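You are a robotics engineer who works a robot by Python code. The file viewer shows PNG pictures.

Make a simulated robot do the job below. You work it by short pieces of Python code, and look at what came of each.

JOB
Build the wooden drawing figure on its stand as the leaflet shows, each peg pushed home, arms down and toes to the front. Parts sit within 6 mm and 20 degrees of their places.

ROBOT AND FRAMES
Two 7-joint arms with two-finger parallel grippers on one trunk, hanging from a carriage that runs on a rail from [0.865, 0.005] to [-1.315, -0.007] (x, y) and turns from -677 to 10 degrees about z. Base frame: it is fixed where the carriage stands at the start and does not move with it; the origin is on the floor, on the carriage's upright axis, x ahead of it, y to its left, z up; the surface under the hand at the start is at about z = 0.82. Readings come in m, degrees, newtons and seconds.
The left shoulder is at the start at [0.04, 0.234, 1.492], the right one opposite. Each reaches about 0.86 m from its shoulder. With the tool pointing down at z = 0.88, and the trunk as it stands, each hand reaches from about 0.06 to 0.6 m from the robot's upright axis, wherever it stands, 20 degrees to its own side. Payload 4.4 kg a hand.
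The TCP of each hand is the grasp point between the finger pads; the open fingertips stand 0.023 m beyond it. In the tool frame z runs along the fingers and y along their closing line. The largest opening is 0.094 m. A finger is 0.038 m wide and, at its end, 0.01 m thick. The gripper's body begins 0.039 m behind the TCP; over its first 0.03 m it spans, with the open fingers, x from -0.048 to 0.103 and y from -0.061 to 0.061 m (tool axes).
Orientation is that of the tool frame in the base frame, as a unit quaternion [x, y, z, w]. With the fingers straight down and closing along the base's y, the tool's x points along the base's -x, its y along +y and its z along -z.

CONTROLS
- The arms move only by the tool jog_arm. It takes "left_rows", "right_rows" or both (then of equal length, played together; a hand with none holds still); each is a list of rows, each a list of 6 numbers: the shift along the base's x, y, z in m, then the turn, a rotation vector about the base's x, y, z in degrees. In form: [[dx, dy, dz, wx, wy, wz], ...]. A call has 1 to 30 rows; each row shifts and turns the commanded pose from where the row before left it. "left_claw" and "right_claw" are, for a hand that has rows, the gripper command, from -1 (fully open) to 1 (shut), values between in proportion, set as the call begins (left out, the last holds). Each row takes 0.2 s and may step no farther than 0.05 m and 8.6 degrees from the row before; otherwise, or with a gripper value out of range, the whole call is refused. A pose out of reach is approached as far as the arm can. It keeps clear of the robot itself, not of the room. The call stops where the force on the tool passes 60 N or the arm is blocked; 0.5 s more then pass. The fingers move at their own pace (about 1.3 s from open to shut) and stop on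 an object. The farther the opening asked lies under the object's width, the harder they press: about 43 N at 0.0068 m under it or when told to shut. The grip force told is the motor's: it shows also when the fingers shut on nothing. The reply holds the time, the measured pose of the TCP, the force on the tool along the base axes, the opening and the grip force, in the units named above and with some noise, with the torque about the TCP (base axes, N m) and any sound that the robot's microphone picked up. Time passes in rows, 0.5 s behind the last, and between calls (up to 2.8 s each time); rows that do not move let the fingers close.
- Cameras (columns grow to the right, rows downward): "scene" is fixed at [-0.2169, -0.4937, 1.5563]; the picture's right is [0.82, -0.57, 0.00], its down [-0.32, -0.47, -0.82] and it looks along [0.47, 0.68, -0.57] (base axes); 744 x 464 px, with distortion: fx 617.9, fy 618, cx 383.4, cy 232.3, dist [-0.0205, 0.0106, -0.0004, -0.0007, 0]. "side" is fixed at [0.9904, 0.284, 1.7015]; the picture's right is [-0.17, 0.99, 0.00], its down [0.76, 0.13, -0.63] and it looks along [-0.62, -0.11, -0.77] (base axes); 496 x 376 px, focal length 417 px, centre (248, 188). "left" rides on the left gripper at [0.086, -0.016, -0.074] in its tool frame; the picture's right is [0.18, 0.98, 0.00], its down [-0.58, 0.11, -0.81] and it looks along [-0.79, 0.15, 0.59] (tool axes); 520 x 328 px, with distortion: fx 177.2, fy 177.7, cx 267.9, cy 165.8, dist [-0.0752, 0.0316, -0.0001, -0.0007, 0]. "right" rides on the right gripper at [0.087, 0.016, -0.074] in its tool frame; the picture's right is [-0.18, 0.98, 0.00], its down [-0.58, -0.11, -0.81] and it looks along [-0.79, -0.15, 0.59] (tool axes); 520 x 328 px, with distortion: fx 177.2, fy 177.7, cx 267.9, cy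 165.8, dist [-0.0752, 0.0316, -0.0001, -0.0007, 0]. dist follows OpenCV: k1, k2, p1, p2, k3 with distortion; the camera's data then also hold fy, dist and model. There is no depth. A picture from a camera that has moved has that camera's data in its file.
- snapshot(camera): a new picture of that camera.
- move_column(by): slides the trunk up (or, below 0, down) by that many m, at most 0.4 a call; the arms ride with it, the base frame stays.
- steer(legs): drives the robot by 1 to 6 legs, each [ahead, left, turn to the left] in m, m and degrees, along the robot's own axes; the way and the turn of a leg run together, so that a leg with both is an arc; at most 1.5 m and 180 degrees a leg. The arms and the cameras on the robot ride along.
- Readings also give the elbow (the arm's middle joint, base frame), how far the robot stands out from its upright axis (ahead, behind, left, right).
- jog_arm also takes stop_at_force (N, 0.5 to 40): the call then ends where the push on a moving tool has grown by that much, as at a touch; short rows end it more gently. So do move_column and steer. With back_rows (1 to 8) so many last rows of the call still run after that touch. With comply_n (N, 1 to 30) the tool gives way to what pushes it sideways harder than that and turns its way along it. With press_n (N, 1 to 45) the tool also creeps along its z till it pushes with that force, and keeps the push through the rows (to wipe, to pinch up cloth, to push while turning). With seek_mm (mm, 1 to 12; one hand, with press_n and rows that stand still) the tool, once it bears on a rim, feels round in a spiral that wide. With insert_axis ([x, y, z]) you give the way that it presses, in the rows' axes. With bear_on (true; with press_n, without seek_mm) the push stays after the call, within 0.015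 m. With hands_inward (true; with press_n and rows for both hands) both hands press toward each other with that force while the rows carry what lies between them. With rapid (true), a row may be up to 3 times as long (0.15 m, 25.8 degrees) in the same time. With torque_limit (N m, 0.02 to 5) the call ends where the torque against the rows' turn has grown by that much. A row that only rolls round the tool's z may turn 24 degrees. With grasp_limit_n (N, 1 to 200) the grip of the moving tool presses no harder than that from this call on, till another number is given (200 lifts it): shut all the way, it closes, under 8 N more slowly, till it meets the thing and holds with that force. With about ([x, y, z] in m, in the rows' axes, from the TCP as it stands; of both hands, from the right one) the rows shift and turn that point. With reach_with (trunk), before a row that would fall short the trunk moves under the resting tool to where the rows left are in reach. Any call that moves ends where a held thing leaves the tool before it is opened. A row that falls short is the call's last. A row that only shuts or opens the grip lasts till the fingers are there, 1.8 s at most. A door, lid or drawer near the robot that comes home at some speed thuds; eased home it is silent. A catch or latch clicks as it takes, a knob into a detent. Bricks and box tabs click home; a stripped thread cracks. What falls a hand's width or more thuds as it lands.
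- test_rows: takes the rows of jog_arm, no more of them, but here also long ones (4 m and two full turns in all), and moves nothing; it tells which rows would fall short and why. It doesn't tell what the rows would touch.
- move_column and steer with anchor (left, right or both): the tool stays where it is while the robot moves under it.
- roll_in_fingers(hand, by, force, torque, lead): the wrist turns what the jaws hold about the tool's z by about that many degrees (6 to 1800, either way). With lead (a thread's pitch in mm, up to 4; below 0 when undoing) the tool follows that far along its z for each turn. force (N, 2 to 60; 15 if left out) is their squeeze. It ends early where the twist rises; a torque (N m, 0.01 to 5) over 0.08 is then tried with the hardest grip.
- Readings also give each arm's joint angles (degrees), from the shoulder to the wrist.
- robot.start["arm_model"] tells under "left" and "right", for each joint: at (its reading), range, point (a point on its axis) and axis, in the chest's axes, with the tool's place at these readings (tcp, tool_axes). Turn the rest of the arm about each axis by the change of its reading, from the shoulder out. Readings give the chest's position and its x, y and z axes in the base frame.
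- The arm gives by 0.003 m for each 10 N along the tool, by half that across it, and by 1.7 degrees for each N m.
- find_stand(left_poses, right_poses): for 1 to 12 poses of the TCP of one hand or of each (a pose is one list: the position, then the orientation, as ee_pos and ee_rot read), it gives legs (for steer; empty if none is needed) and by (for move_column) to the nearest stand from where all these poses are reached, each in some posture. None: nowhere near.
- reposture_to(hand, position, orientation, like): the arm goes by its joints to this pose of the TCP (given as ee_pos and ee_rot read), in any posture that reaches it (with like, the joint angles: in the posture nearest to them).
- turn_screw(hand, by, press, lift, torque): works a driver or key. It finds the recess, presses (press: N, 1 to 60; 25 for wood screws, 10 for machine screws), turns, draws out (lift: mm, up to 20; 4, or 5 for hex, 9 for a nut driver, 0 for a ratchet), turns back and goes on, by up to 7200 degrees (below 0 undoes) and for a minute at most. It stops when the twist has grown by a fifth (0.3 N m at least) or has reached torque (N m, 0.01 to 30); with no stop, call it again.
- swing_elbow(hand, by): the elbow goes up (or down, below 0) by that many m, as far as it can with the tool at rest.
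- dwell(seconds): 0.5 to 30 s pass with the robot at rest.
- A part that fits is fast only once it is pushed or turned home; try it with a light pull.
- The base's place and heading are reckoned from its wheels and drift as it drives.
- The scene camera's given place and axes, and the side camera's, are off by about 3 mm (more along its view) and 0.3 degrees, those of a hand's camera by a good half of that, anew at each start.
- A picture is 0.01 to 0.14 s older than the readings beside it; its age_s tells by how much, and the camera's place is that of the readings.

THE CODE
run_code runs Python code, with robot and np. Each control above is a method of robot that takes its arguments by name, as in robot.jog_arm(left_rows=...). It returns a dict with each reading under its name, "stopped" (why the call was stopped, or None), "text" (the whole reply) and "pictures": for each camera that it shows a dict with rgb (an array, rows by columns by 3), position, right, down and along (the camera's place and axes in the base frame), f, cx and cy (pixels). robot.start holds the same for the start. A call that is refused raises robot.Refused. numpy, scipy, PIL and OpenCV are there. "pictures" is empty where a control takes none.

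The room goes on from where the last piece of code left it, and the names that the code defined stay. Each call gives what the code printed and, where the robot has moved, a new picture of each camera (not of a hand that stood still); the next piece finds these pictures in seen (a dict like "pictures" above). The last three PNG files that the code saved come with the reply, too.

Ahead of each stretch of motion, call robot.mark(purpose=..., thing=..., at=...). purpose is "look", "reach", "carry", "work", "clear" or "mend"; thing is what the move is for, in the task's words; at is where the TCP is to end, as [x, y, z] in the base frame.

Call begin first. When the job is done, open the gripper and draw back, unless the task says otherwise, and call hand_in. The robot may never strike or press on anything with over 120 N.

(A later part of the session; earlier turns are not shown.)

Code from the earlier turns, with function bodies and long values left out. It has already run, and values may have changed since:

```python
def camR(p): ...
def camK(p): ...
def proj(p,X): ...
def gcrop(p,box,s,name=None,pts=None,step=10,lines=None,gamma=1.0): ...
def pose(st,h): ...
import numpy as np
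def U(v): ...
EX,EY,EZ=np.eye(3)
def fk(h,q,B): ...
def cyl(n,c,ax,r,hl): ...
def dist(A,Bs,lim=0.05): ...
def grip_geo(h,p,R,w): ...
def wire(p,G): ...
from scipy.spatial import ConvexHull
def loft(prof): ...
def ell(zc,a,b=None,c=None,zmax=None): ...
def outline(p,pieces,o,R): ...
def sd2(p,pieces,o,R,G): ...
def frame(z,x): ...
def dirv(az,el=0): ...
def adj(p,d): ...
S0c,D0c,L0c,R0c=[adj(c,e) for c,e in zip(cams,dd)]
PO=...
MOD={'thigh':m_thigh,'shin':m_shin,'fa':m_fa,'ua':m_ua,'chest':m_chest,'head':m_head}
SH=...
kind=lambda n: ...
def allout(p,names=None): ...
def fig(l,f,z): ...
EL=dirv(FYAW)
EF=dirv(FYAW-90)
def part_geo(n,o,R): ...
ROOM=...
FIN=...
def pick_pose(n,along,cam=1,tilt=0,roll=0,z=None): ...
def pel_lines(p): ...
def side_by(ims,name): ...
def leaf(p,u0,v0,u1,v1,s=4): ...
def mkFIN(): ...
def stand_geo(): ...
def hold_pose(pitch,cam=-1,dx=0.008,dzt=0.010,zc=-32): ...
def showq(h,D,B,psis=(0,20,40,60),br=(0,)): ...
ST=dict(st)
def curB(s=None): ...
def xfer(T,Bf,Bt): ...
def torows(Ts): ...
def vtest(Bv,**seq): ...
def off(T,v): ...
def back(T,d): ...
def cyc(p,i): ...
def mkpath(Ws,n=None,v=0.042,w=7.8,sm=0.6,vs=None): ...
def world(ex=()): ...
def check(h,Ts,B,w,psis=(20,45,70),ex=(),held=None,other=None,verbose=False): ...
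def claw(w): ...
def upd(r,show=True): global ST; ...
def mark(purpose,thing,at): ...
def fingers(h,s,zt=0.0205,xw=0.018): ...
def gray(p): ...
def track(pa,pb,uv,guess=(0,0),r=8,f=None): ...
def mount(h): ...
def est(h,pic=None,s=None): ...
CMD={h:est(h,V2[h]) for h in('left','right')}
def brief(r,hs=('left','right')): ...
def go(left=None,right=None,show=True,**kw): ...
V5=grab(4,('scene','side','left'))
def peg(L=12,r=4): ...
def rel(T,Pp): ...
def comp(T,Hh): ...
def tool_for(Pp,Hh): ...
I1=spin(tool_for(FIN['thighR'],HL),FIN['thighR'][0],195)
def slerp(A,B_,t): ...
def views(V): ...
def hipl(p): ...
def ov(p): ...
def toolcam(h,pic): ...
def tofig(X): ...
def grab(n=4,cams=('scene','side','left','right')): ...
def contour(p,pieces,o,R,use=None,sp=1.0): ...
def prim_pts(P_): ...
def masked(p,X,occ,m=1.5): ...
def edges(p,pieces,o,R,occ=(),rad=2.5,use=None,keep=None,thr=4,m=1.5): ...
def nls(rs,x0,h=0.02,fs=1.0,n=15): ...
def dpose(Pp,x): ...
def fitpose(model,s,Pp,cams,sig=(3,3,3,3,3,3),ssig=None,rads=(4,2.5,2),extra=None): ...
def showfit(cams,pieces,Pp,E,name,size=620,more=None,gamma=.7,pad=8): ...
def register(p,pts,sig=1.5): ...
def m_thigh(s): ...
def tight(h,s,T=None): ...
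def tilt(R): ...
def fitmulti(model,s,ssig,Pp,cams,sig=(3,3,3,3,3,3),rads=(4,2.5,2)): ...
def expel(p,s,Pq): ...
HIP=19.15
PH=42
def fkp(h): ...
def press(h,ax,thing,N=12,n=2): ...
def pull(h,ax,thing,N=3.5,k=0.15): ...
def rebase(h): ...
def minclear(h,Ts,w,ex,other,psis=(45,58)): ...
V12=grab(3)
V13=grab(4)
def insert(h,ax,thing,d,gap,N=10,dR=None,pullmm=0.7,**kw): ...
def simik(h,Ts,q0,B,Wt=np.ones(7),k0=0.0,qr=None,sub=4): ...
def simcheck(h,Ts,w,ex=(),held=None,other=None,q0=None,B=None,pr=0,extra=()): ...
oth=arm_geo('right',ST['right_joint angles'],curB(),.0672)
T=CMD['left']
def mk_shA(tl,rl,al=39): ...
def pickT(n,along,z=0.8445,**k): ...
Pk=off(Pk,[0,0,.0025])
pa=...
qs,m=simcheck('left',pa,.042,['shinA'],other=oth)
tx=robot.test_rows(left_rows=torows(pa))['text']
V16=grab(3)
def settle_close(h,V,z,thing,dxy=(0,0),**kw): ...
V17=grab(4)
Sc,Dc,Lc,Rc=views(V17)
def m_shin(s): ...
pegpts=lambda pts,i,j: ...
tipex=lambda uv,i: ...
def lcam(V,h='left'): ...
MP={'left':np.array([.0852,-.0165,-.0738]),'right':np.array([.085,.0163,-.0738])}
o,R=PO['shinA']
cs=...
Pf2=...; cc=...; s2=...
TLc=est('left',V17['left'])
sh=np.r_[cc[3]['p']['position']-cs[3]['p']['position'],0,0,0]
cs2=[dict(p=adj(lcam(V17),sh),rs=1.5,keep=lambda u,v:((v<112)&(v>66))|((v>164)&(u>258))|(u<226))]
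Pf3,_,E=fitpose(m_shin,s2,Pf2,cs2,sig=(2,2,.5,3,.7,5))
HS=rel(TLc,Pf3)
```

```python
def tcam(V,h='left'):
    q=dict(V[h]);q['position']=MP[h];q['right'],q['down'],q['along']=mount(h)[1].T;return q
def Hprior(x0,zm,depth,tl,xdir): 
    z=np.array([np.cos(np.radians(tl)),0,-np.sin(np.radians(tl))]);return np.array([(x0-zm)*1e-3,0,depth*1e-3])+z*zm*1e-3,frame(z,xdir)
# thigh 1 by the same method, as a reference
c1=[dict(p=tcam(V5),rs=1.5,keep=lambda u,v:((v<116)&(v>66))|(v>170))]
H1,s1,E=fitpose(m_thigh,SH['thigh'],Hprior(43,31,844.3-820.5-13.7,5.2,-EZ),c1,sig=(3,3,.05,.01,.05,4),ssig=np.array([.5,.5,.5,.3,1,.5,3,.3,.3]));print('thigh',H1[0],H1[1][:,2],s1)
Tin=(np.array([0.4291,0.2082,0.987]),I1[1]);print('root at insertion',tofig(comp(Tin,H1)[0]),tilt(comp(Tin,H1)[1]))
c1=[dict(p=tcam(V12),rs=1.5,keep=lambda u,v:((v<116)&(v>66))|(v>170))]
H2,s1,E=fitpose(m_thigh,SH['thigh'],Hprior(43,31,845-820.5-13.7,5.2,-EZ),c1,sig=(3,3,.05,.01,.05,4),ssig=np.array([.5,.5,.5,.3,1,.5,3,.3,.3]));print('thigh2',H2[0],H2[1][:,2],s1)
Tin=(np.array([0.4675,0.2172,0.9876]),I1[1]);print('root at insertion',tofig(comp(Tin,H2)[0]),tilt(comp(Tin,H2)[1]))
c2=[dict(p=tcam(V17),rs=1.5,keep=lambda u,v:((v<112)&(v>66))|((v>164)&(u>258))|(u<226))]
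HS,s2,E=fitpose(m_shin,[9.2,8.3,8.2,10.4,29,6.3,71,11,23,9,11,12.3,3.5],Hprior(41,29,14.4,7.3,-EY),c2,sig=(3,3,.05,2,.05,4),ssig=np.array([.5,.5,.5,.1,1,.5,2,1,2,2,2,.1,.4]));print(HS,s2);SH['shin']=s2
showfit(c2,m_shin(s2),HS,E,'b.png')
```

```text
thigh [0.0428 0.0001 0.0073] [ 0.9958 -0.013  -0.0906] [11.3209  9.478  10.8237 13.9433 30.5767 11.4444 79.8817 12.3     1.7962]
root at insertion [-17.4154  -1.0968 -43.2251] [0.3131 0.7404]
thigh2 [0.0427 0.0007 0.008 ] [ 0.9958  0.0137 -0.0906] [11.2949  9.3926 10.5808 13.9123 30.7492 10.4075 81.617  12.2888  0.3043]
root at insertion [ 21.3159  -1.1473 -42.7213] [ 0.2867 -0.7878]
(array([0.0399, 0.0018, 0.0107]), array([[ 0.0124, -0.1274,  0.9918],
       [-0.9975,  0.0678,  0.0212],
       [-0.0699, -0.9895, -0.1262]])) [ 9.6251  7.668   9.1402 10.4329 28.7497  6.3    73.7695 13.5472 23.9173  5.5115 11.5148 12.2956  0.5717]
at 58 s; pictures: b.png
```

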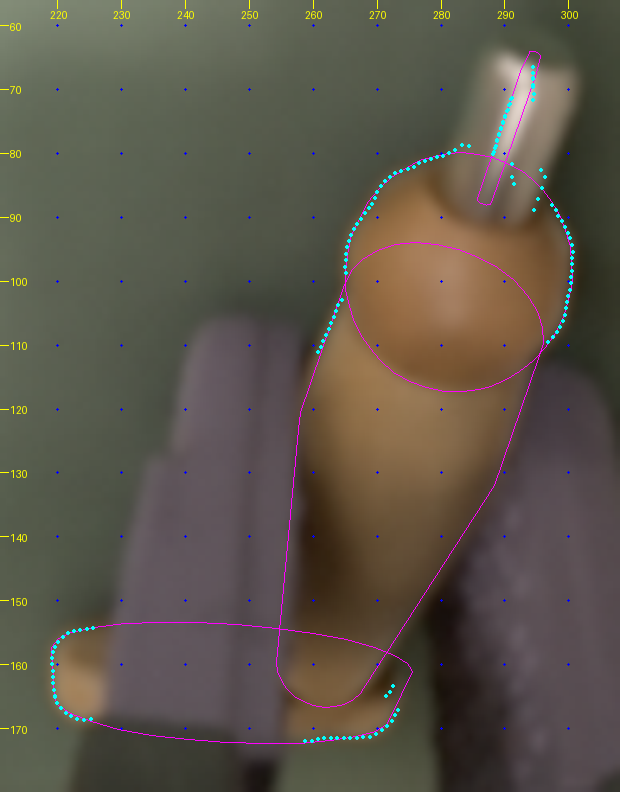

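```python
SH['shin']=np.array([9.6,8.2,8.8,10.4,29,6.3,73,11.5,23.5,8,11.5,12.3,3.9])
HS=(np.array([.0403,.0014,.0107]),frame([.992,.016,-.126],[.012,-.998,-.06]))
BIAS=(EL*1.95-EF*1.1-EZ*.9)*1e-3
I3=tool_for(off(FIN['shinR'],BIAS),HS);pre=off(I3,[0,0,-.0175]);Pk=CMD['left'];I=I3
pb=mkpath([Pk,off(Pk,[0,0,.02]),(np.array([.39,.49,.89]),slerp(I[1],Pk[1],.75)),(np.array([.48,.41,.905]),slerp(I[1],Pk[1],.45)),(pre[0]+EL*.085-EF*.012+EZ*.004,slerp(I[1],Pk[1],.06)),off(pre,EL*.055-EZ*.0005),pre],vs=[.018,.03,.042,.042,.02,.018],sm=.7)
PO['thighA']=FIN['thighR'];PO['thighB']=FIN['thighL']
_pg=part_geo
def part_geo(n,o,R):
    g_=_pg(n,o,R)
    if kind(n)=='thigh': g_=g_+[cyl(n,o-R[:,2]*.078,R[:,2],.011,.005)]
    return g_+[cyl(n+' peg',o+R[:,2]*.006,R[:,2],.004,.0063)]
qs,m=simcheck('left',pb,.02,['shinA'],('shinA',HS),oth)
print(dist(grip_geo('left',*I3,.03),world(['shinA'])+oth),I3[1][:,2])
for T_ in pb[-7:]: print(tofig(comp(T_,HS)[0]),dist(part_geo('shinA',*comp(T_,HS)),stand_geo()))
print(robot.test_rows(left_rows=torows(pb))['text'])
```

```text
left n 19 step 0.039 7.5 err 0.0011 maxdq 12 minmargin 18 min|q6| 3 qend [-15  14 -47  41  58 -93  19] psi 48 
    grip (0.0097, 'pod', 'plate', 17) arm (0.0211, 'wrist', 'uaB', 17) part (0.0056, 'shinA peg', 'thighA', 18) other (0.0191, 'cam', 'tip', 19)
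(0.0026, 'cam', 'finger') [-0.9754 -0.1809 -0.126 ]
[  60.0398  -24.2218 -140.8873] (0.0099, 'shinA', 'plate')
[  49.4792   -7.785  -141.9905] (0.008, 'shinA', 'plate')
[  33.888    -2.4037 -143.0281] (0.007, 'shinA', 'plate')
[  16.8769   -1.1242 -143.2035] (0.0068, 'shinA', 'plate')
[  -0.1438   -1.1    -143.0551] (0.0069, 'shinA', 'plate')
[ -12.8681   -1.1    -142.9394] (0.0071, 'shinA', 'plate')
[ -17.2   -1.1 -142.9] (0.0071, 'shinA', 'plate')
every row is in reach
at 58 s; pictures: scene, side
```

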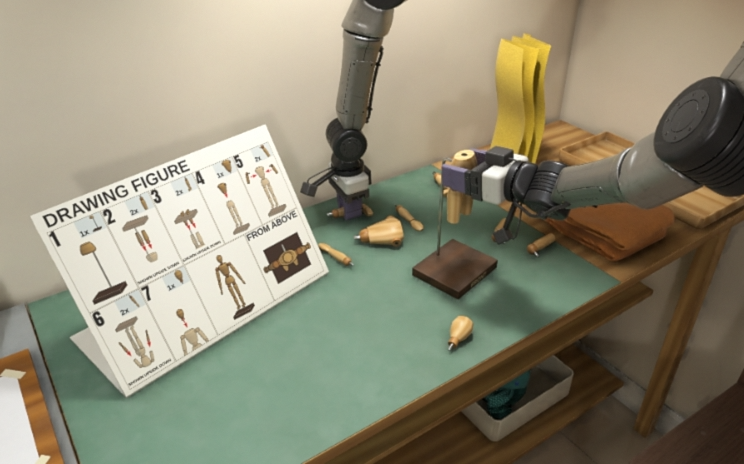

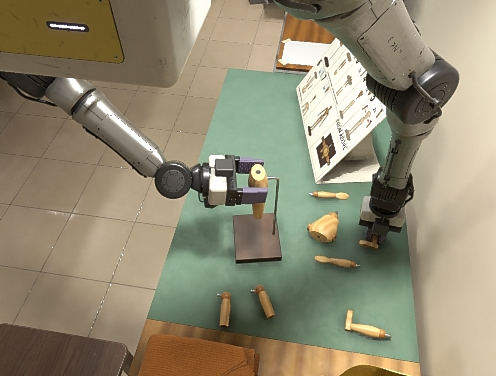

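```python
mark('carry','shin',I3[0]);r=go(left=pb)
V18=grab(5);Sc,Dc,Lc,Rc=views(V18)
Ps=comp(est('left',V18['left']),HS);print(tofig(Ps[0]));Ps=off(Ps,-BIAS)
ovl=lambda p: allout(p,['thighA','thighB'])+outline(p,m_shin(SH['shin']),*Ps)
side_by([gcrop(Sc,(430,185,485,285),9,gamma=.7),gcrop(Sc,(430,185,485,285),9,gamma=.7,lines=ovl(Sc)),gcrop(Lc,(200,0,360,200),4.5,gamma=.6,lines=ovl(adj(lcam(V18),np.r_[-BIAS,0,0,0])))],'a.png')
```

```text
t 62.0 stopped: None
  left [0.4335, 0.2091, 0.8921] cmd [0.4343 0.2076 0.8907] dR [0.1 0.1 0.3] F [0.1, -1.0, 0.3] T [-0.03, 0.01, -0.04] w 0.0196 43.1 
      q [-15.1, 13.9, -45.3, 40.8, 56.7, -92.9, 18.9] E [0.537, 0.3066, 1.2282] psi 46.9
  right [0.437, 0.2022, 1.0464] cmd [0.4363 0.2002 1.0493] dR [-0.1 -0.1 -0. ] F [0.6, -5.0, 24.0] T [0.19, 0.02, -0.02] w 0.0672 42.9 
      q [-34.5, -0.7, -55.9, 70.6, 90.5, -40.2, -137.5] E [0.4155, -0.2029, 1.2715] psi 50.9
  right_still pressing with: 25 | left joints allow a turn about the tool's z of: [190.0, -160.0] | stands out: [0.257, 0.239, 0.382, 0.303] | chest position: [0.5748, 0.0024, 1.5888]
[ -17.967    -3.0621 -142.0443]
at 62 s; pictures: scene, left, side, a.png
```

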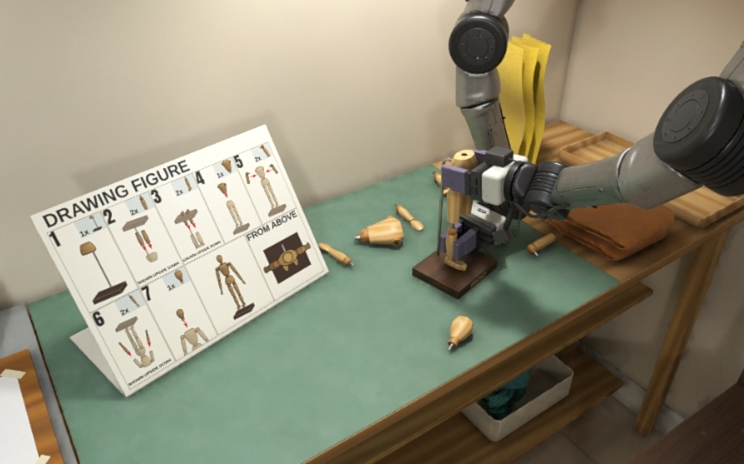

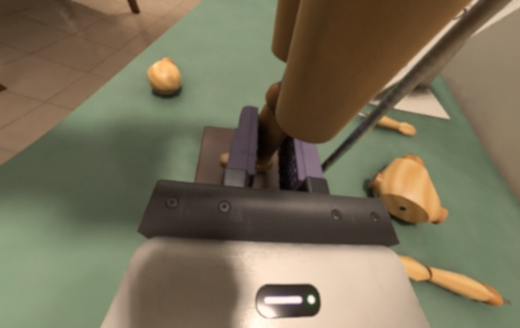

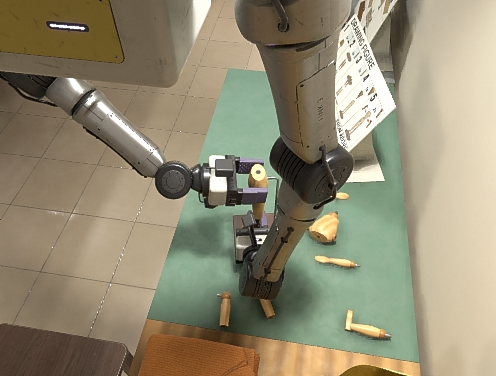

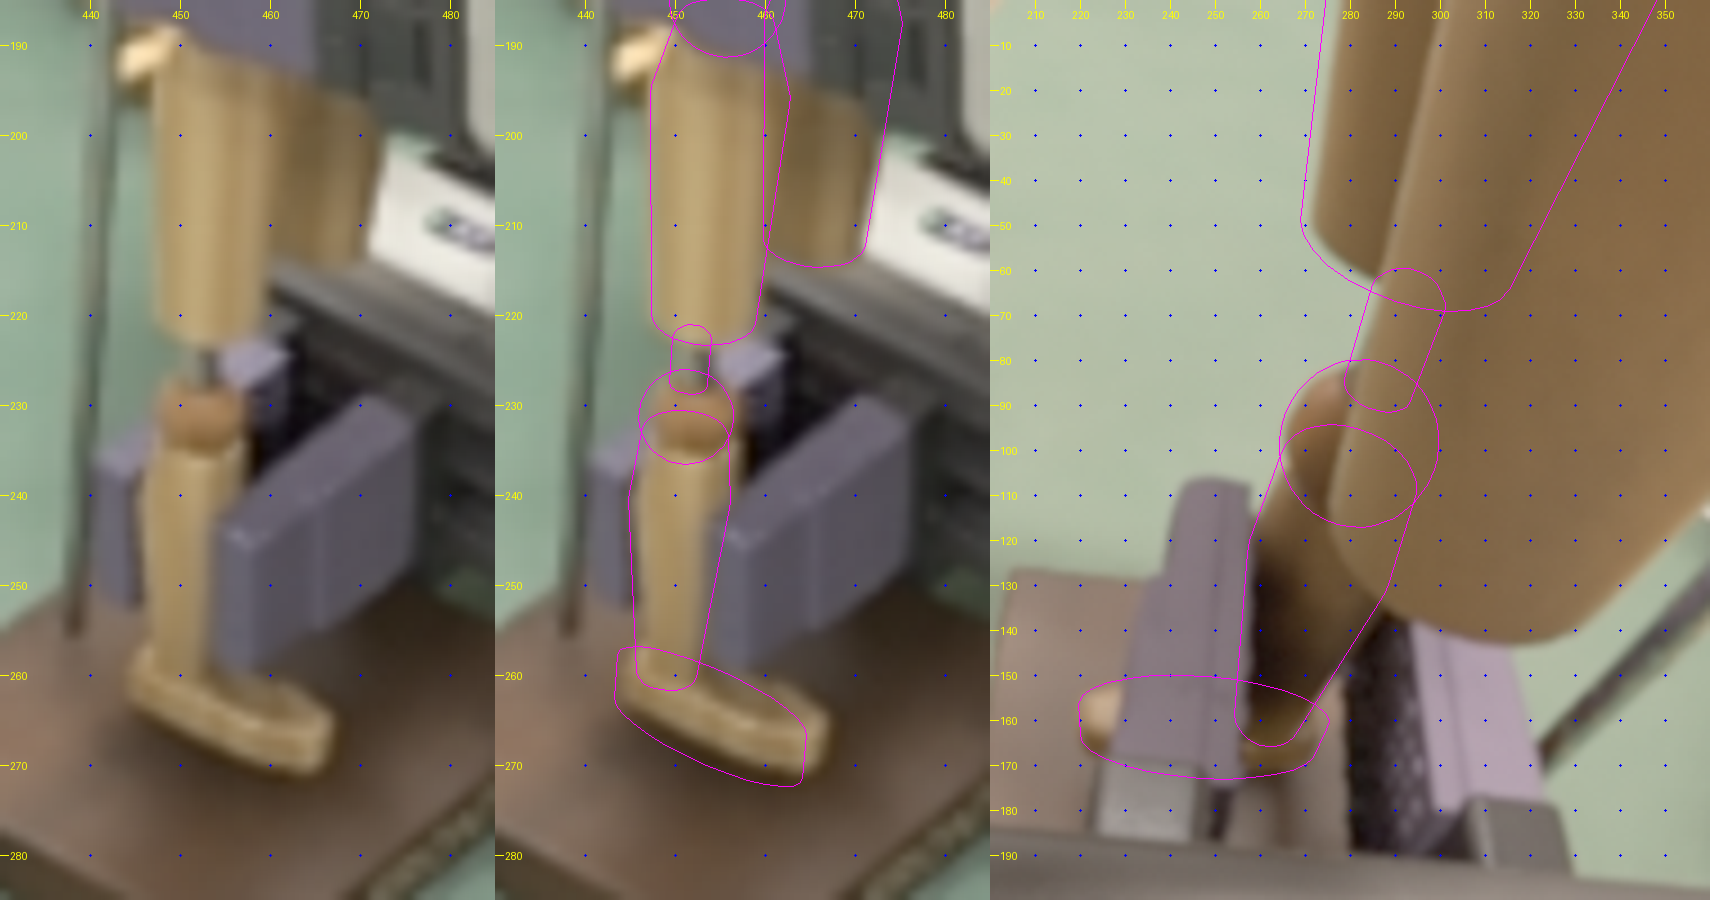

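```python
def regcam(p,pieces,keep=None,occ=(),sig=2,rads=(6,3,2),use=None,m=1.5):
    z3=np.zeros(3);Pq,_,E=fitpose(lambda s:pieces,[0],(z3,np.eye(3)),[dict(p=p,keep=keep,occ=occ,use=use,m=m)],sig=(sig,sig,sig,1e-3,1e-3,1e-3),rads=rads)
    print('regcam',-Pq[0]@np.c_[EL,EF,EZ]*1e3,len(E[0]));return adj(p,np.r_[-Pq[0],0,0,0]),E[0]
def wpieces(n,Pp=None): 
    o,R=Pp or PO[n];return [o+X@R.T for X in MOD[kind(n)](SH[kind(n)])]
th=[wpieces('thighA')[2],wpieces('thighB')[2]]
Lr,eL=regcam(adj(lcam(V18),np.r_[-BIAS,0,0,0]),th,keep=lambda u,v:u<395)
Sr,eS_=regcam(Sc,th,keep=lambda u,v:(v>199)&((u<452)|(u>469)|(v>221)),sig=.5,rads=(1.5,1))
cs=[dict(p=Lr,keep=lambda u,v:(u<277)&(v<112),w=2),dict(p=Sr,rs=.5,w=4,keep=lambda u,v:((v>227.5)&(v<238))|((u<449)&(v>238)&(v<256))|((v>250)&(v<256)))]
P0_=off(Ps,Lr['position']-lcam(V18)['position']+BIAS);print('by left cam',tofig(P0_[0]))
Pf,_,E=fitpose(m_shin,SH['shin'],P0_,cs,sig=(1.5,1.5,1.5,1,1,1));tip=tofig(Pf[0]+Pf[1][:,2]*.0123);print(tofig(Pf[0]),tip,tilt(Pf[1]))
showfit(cs,m_shin(SH['shin']),Pf,[np.vstack([E[0],eL]),np.vstack([E[1],eS_])],'a.png',size=800,pad=45,more=lambda p:outline(p,th,np.zeros(3),np.eye(3)))
```

```text
Traceback (most recent call last):
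  File "code60", line 3, in regcam
    z3=np.zeros(3);Pq,_,E=fitpose(lambda s:pieces,[0],(z3,np.eye(3)),[dict(p=p,keep=keep,occ=occ,use=use,m=m)],sig=(sig,sig,sig,1e-3,1e-3,1e-3),rads=rads)
                          ~~~~~~~^^^^^^^^^^^^^^^^^^^^^^^^^^^^^^^^^^^^^^^^^^^^^^^^^^^^^^^^^^^^^^^^^^^^^^^^^^^^^^^^^^^^^^^^^^^^^^^^^^^^^^^^^^^^^^^^^^^^^^^^^
  File "code35", line 46, in fitpose
    E=[edges(c['p'],model(sh),*dpose(Pp,x),c.get('occ',()),rad*c.get('rs',1),c.get('use'),c.get('keep'),m=c.get('m',1.5)) for c in cams]
       ~~~~~^^^^^^^^^^^^^^^^^^^^^^^^^^^^^^^^^^^^^^^^^^^^^^^^^^^^^^^^^^^^^^^^^^^^^^^^^^^^^^^^^^^^^^^^^^^^^^^^^^^^^^^^^^^^^
  File "code35", line 26, in edges
    C=contour(p,pieces,o,R,use);H,W=p['rgb'].shape[:2]
  File "code35", line 7, in contour
    d=np.r_[0,np.cumsum(np.linalg.norm(np.diff(L,axis=0),axis=1))];s=np.arange(0,d[-1],sp)
                                                                     ~~~~~~~~~^^^^^^^^^^^^
numpy._core._exceptions._ArrayMemoryError: Unable to allocate 2.63 PiB for an array with shape (369480601747553,) and data type float64
at 62 s; pictures: none, as the robot has not moved
```

```python
def nproj(p,X):
    c=(X-p['position'])@camR(p);zn=0.004
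    if (c[:,2]<zn).any():
        a=c[c[:,2]>=zn];b=c[c[:,2]<zn]
        if len(a)==0: return np.array([[50,50],[51,50],[50,51.]])
        t=(a[:,None,2]-zn)/(a[:,None,2]-b[None,:,2]);c=np.vstack([a,(a[:,None]+(b[None]-a[:,None])*t[...,None]).reshape(-1,3)])
    return c[:,:2]/c[:,2:]
def distort(p,n): return proj(p,p['position']+np.c_[n,np.ones(len(n))]@camR(p).T)
def undist(p,uv):
    K,d=camK(p);xd=(uv[:,0]-K[0,2])/K[0,0];yd=(uv[:,1]-K[1,2])/K[1,1];x,y=xd,yd
    for i in range(12):
        r2=x*x+y*y;rad=1+d[0]*r2+d[1]*r2**2;x,y=(xd-2*d[2]*x*y-d[3]*(r2+2*x*x))/rad*.7+.3*x,(yd-d[2]*(r2+2*y*y)-2*d[3]*x*y)/rad*.7+.3*y
    return np.c_[x,y]
def outline(p,pieces,o,R):
    L=[];bx=np.float32([[-1.65,-1.1],[1.65,-1.1],[1.65,1.1],[-1.65,1.1]])
    for X in pieces:
        n=nproj(p,o+X@R.T);n=n[ConvexHull(n).vertices]
        for ax_,sg_,lim in((0,1,1.65),(0,-1,1.65),(1,1,1.1),(1,-1,1.1)):
            if not len(n): break
            dd_=n[:,ax_]*sg_-lim
            if (dd_>0).any():
                o_=[]
                for i in range(len(n)):
                    j=(i+1)%len(n)
                    if dd_[i]<=0:o_.append(n[i])
                    if dd_[i]*dd_[j]<0:o_.append(n[i]+(n[j]-n[i])*dd_[i]/(dd_[i]-dd_[j]))
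                n=np.array(o_)
        if len(n)<3: L.append(np.array([[-50,-50],[-52,-50],[-50,-52],[-50,-50.]]));continue
        n=np.vstack([n,n[:1]]);n=np.vstack([np.linspace(a,b,int(np.linalg.norm(b-a)/.04)+1,endpoint=False) for a,b in zip(n[:-1],n[1:])]+[n[:1]]);L.append(distort(p,n))
    return L
def sd2(p,pieces,o,R,G):
    D=np.full(len(G),1e3);n=undist(p,np.asarray(G,float))
    for X in pieces:
        eq=ConvexHull(nproj(p,o+X@R.T)).equations;D=np.minimum(D,(n@eq[:,:2].T+eq[:,2]).max(1)*p['f'])
    return D
Lr,eL=regcam(adj(lcam(V18),np.r_[-BIAS,0,0,0]),th,keep=lambda u,v:u<420)
Sr,eS_=regcam(Sc,th,keep=lambda u,v:(v>199)&((u<452)|(u>469)|(v>221)),sig=.5,rads=(1.5,1))
cs=[dict(p=Lr,keep=lambda u,v:(u<277)&(v<112),w=2),dict(p=Sr,rs=.5,w=4,keep=lambda u,v:((v>227.5)&(v<238))|((u<449)&(v>238)&(v<256)))]
P0_=off(Ps,Lr['position']-lcam(V18)['position']+BIAS);print('by left cam',tofig(P0_[0]))
Pf,_,E=fitpose(m_shin,SH['shin'],P0_,cs,sig=(1.5,1.5,1.5,1,1,1));tip=tofig(Pf[0]+Pf[1][:,2]*.0123);print(tofig(Pf[0]),tip,tilt(Pf[1]))
showfit(cs,m_shin(SH['shin']),Pf,[np.vstack([E[0],eL]),np.vstack([E[1],eS_])],'a.png',size=700,pad=35,more=lambda p:outline(p,th,np.zeros(3),np.eye(3)))
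```

```text
regcam [ 0.9347  0.8056 -0.2737] 189
regcam [0.1399 0.1016 0.0872] 53
by left cam [ -18.9823   -1.1565 -141.418 ]
[ -17.3459   -1.5808 -140.6833] [ -17.2278   -1.6705 -128.3842] [ 0.5501 -0.418 ]
at 62 s; pictures: a.png
```

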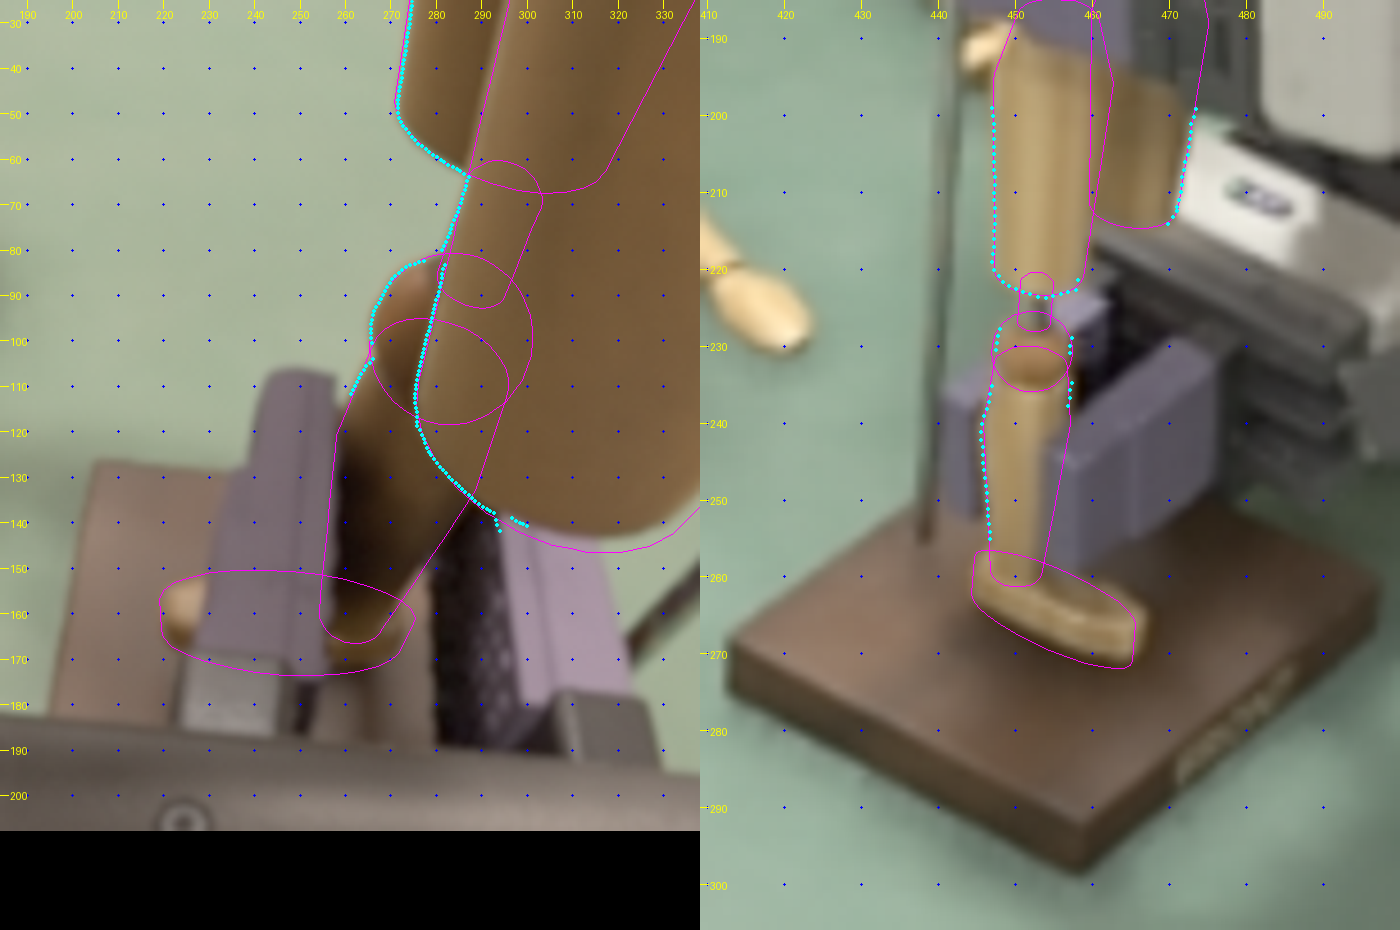

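```python
r=insert('left',EZ,'shin',(-EL*1.0+EF*1.2)*1e-3,4.3,pullmm=1.4)
V19=grab(3);Sc,Dc,Lc,Rc=views(V19)
PO['shinA']=FIN['shinR']
side_by([gcrop(Sc,(430,185,485,285),9,gamma=.7),gcrop(Sc,(430,185,485,285),9,gamma=.7,lines=allout(Sc,['thighA','shinA']))],'a.png')
```

```text
t 64.5 stopped: None
  left [0.4324, 0.209, 0.9075] cmd [0.4336 0.2062 0.9083] dR [0.3 0.1 0.2] F [-1.0, 1.8, -0.5] T [0.13, -0.03, -0.05] w 0.0196 42.3 
      q [-18.0, 16.6, -44.8, 49.3, 56.9, -95.2, 23.0] E [0.522, 0.3237, 1.2339] psi 47.2
  right [0.437, 0.2023, 1.0464] cmd [0.4363 0.2002 1.0493] dR [-0.  -0.1 -0.1] F [0.5, -4.9, 23.9] T [0.17, 0.06, 0.03] w 0.0672 42.8 
      q [-34.5, -0.6, -55.9, 70.7, 90.5, -40.2, -137.4] E [0.4155, -0.2029, 1.2715] psi 51.0
  left_mean force: [-1.12, 1.25, -0.88] | right_mean force: [0.61, -4.64, 24.42] | right_still pressing with: 25 | left joints allow a turn about the tool's z of: [200.0, -160.0] | a touch in row 9; it went on from row 10 | stands out: [0.257, 0.239, 0.401, 0.303] | chest position: [0.5748, 0.0025, 1.5889] | heard: snap
travel 15.4 expected 16.6, force along -0.5
at 65 s; pictures: scene, left, side, a.png
```

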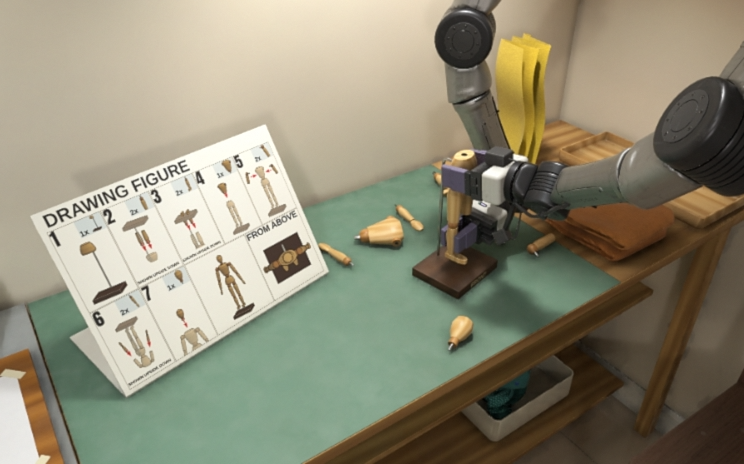

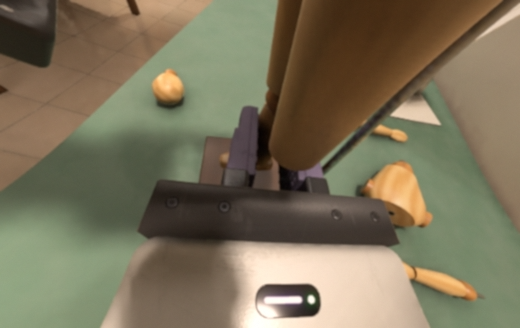

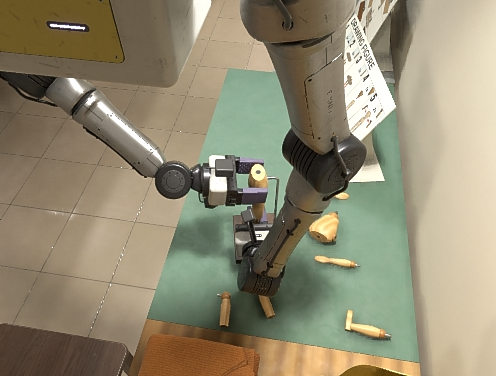

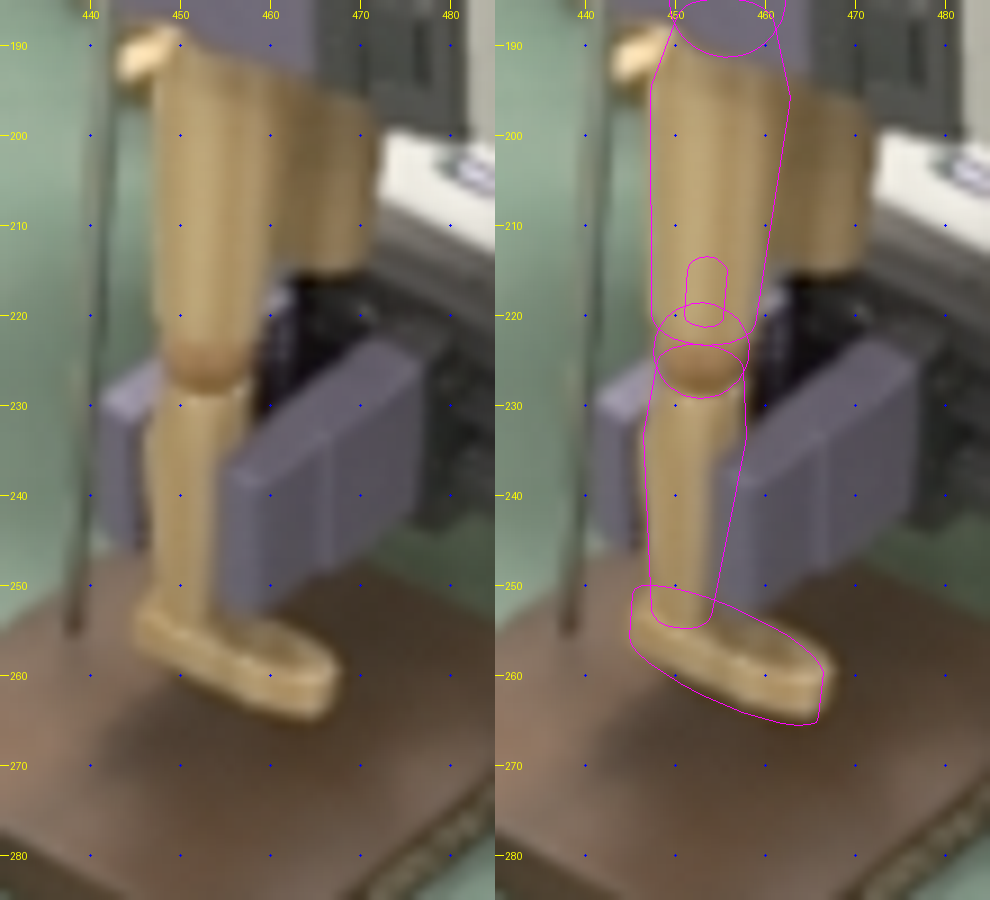

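```python
def pulltest(h,ax,thing,k=0.15):
    a=pose(ST,h)[0]
    for i in range(3):
        T=CMD[h];mark('work',thing+' (light pull)',T[0]);f0=np.array(ST[h+'_contact_force'])@ax;T2=off(T,-ax*((4.0 if i else 5.0)-f0)*k*1e-3)
        r=go(**{h:[T,T2,T2]},show=False);f=np.array(ST[h+'_contact_force'])@ax;print('pull',f0,'->',f,'moved',(pose(ST,h)[0]-a)@ax*1e3,[l for l in r['text'].split('\n') if 'heard' in l])
        if 'heard' in r['text']: return False
        if f>2.0: return True
    return False
ok=pulltest('left',EZ,'shin');IN3=dict(ST)
rebase('left');T=CMD['left'];hz=U(np.r_[T[1][:2,2],0]);out=off(T,-hz*.045-EZ*.003)
p1=[T]+mkpath([T,out],v=.025);qs,m=simcheck('left',p1,.032,['shinA'],other=oth)
if ok:
    mark('clear','shin',out[0]);r=go(left=p1,left_claw=claw(.031))
    V20=grab(4);CMD['left']=est('left',V20['left']);T=CMD['left']
    o,R=PO['shinB'];z=dirv(np.degrees(np.arctan2(R[1,2],R[0,2])),5.3);c=o-R[:,2]*.035;c[2]=.8305;PO['shinB']=(c+z*.033,frame(z,R[:,0]))
    Pk=pickT('shinB',39,z=0.8465,tilt=-2)
    pa=mkpath([T,(np.array([.525,.26,.905]),slerp(T[1],Pk[1],.12)),(np.array([.575,.385,.895]),slerp(T[1],Pk[1],.65)),off(Pk,[0,0,.022]),Pk],vs=[.035,.042,.03,.014],sm=.7)
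    qs,m=simcheck('left',pa,.042,['shinB'],other=oth);print([dist(grip_geo('left',*T_,.042),part_geo('shinB',*PO['shinB'])) for T_ in pa[-6:]]);print(dist(grip_geo('left',*Pk,.042),ROOM))
```

```text
pull -0.5 -> -1.2 moved -2.3999999999999577 ['heard: pop']
left n 5 step 0.017 0.0 err 0.0013 maxdq 2 minmargin 16 min|q6| 95 qend [-14  16 -44  47  58 -99  22] psi 47 
    grip (0.0117, 'rail', 'thighB', 0) arm (0.0324, 'wrist', 'uaB', 0) part (9,) other (0.0053, 'cam', 'tip', 0)
at 66 s; pictures: scene, side
```

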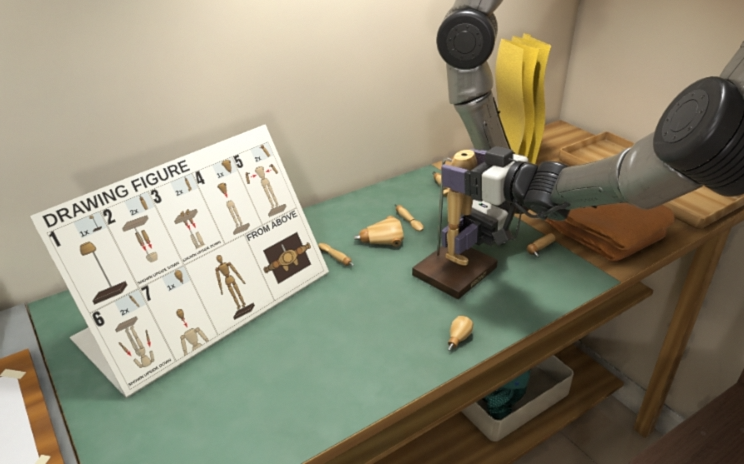

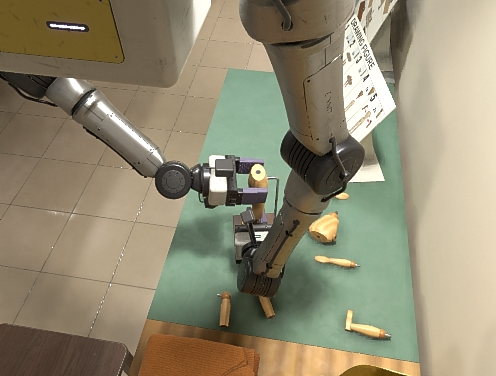

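```python
V20=grab(4);Sc,Dc,Lc,Rc=views(V20);S19=views(V19)
side_by([gcrop(S19[0],(435,195,475,275),9,gamma=.7),gcrop(Sc,(435,195,475,275),9,gamma=.7),gcrop(S19[3],(255,60,325,150),7,gamma=.6),gcrop(Rc,(255,60,325,150),7,gamma=.6)],'a.png')
print(track(S19[3],Rc,(292,105),r=14,f=gray),track(S19[3],Rc,(225,115),r=14,f=gray),track(S19[0],Sc,(455,258),r=9,f=gray))
```

```text
(array([-0.2134, -2.8109]), np.float32(0.12981623)) (array([-0.0244, -0.0004]), np.float32(0.06698853)) (array([0.8979, 0.9105]), np.float32(0.14986192))
at 66 s; pictures: a.png
```

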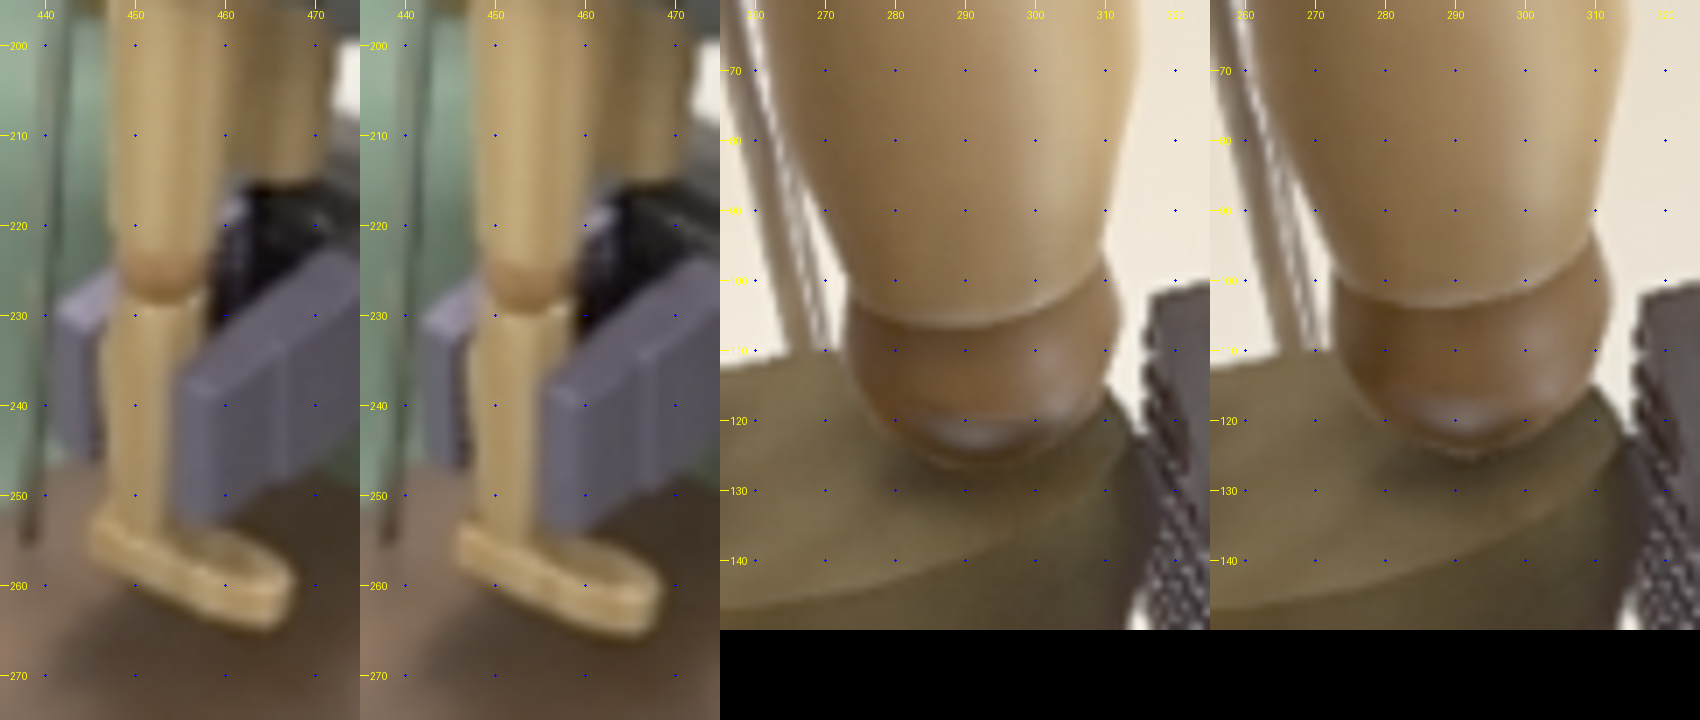

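```python
def fks(s,h): return fk(h,s[h+'_joint angles'],curB(s))['p']
dm=pose(ST,'left')[0]-pose(V19['st'],'left')[0];dfk=fks(ST,'left')-fks(V19['st'],'left');print(dm,dfk,V20['left']['position']-V19['left']['position'])
T=CMD['left'];T2=off(T,np.r_[-dm[:2],-.0125])
mark('mend','thigh',T2[0]);r=go(left=mkpath([T,T2],v=.006))
V21=grab(4);Sc,Dc,Lc,Rc=views(V21)
side_by([gcrop(Sc,(435,185,475,280),9,gamma=.7),gcrop(Rc,(255,40,325,150),8,gamma=.6)],'a.png')
print(track(S19[0],Sc,(455,258),(-.4,6),r=9,f=gray),proj(Sc,fig(-HIP,10,-200-14.5))-proj(Sc,fig(-HIP,10,-200)))
```

```text
[ 0.0018 -0.0031 -0.0024] [ 0.0015 -0.0014 -0.002 ] [ 0.0005  0.0003 -0.0008]
t 66.5 stopped: None
  left [0.4306, 0.21, 0.8941] cmd [0.4327 0.209  0.8928] dR [0.  0.1 0. ] F [0.4, 0.4, -0.2] T [0.0, -0.02, 0.0] w 0.0196 42.9 
      q [-15.9, 14.4, -45.0, 42.3, 56.5, -93.2, 19.5] E [0.5344, 0.3095, 1.2275] psi 46.8
  right [0.437, 0.2023, 1.0464] cmd [0.4363 0.2002 1.0493] dR [-0.  -0.1 -0.1] F [0.6, -4.7, 23.1] T [0.17, 0.05, -0.01] w 0.0672 43.0 
      q [-34.5, -0.7, -55.9, 70.6, 90.5, -40.2, -137.5] E [0.4155, -0.2029, 1.2715] psi 50.9
  right_still pressing with: 25 | left joints allow a turn about the tool's z of: [190.0, -160.0] | stands out: [0.257, 0.239, 0.386, 0.303] | chest position: [0.5749, 0.0025, 1.5888]
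(array([-2.2523,  4.953 ]), np.float32(0.2307004)) [[-0.4967  6.2133]]
at 67 s; pictures: scene, left, side, a.png
```

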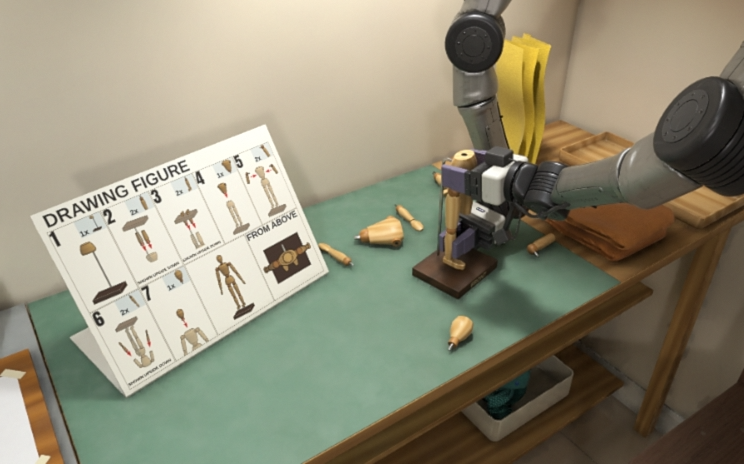

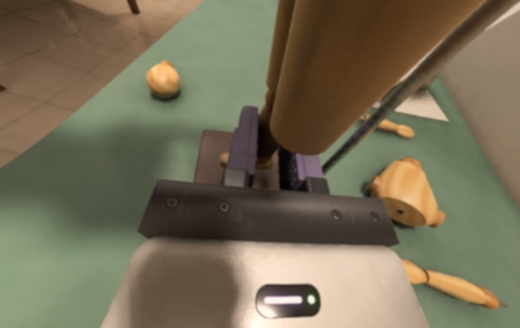

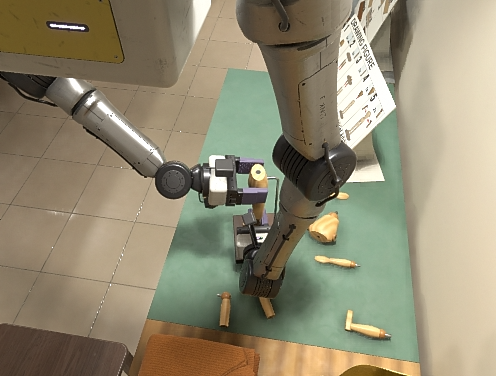

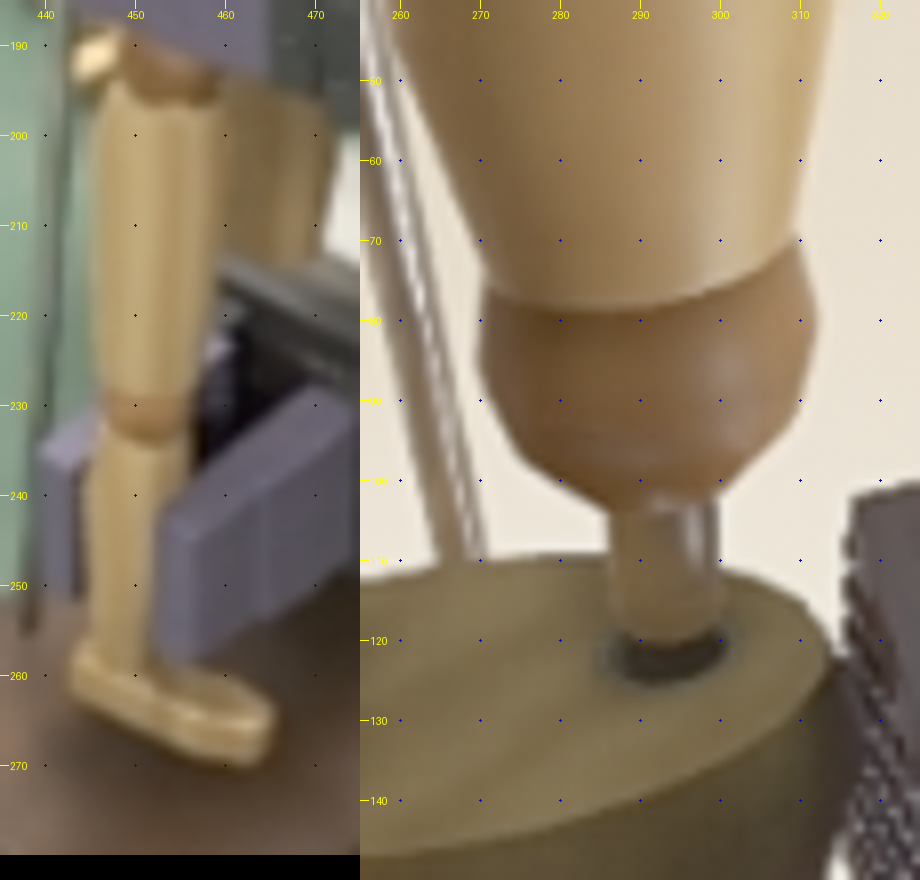

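```python
sh_=track(views(V13)[3],Rc,(265,143),(0,3),r=9,f=gray);print(sh_)
Rr=register(Rc,[(fig(HIP,0,-PH),(232.7,130.0)),(fig(-HIP,0,-PH),(293.4,121.0))])
Lr,eL=regcam(adj(lcam(V21),np.r_[-BIAS,0,0,0]),[wpieces('thighB')[2]],keep=lambda u,v:(u<440)&((v>125)|(u>340)),sig=1.5)
Pq=off(FIN['thighR'],(-EF*2-EZ*13)*1e-3)
cs=[dict(p=Rr,keep=lambda u,v:(v<108)&((u>290)|(v>58))),dict(p=Sc,rs=.6,w=4,keep=lambda u,v:((u<450)&(v>196)&(v<226))|((u>455)&(v>213)&(v<226))),dict(p=Lr,keep=lambda u,v:(u<283)&(v<92))]
Pf,_,E=fitpose(m_thigh,SH['thigh'],Pq,cs,sig=(2,2,2,1,1,1));tip=tofig(Pf[0]+Pf[1][:,2]*.0123);print(tofig(Pf[0]),tip,tilt(Pf[1]))
print(fks(ST,'left')-fks(V19['st'],'left'),V21['left']['position']-V19['left']['position'])
showfit(cs,m_thigh(SH['thigh']),Pf,[E[0],E[1],np.vstack([E[2],eL])],'a.png',size=600,pad=25,more=hipl)
```

```text
(array([0.9052, 3.296 ]), np.float32(0.14390524))
reg [-1.5201  0.5532  0.0336] [ 0.0749  0.083  -0.0384 -0.0976]
regcam [-1.3713 -0.8921 -3.8707] 204
[-20.0886  -3.8424 -54.313 ] [-20.3302  -3.8997 -42.0155] [-1.1253 -0.2671]
[-0.0022  0.0017 -0.0127] [-0.001   0.0035 -0.0132]
at 67 s; pictures: a.png
```

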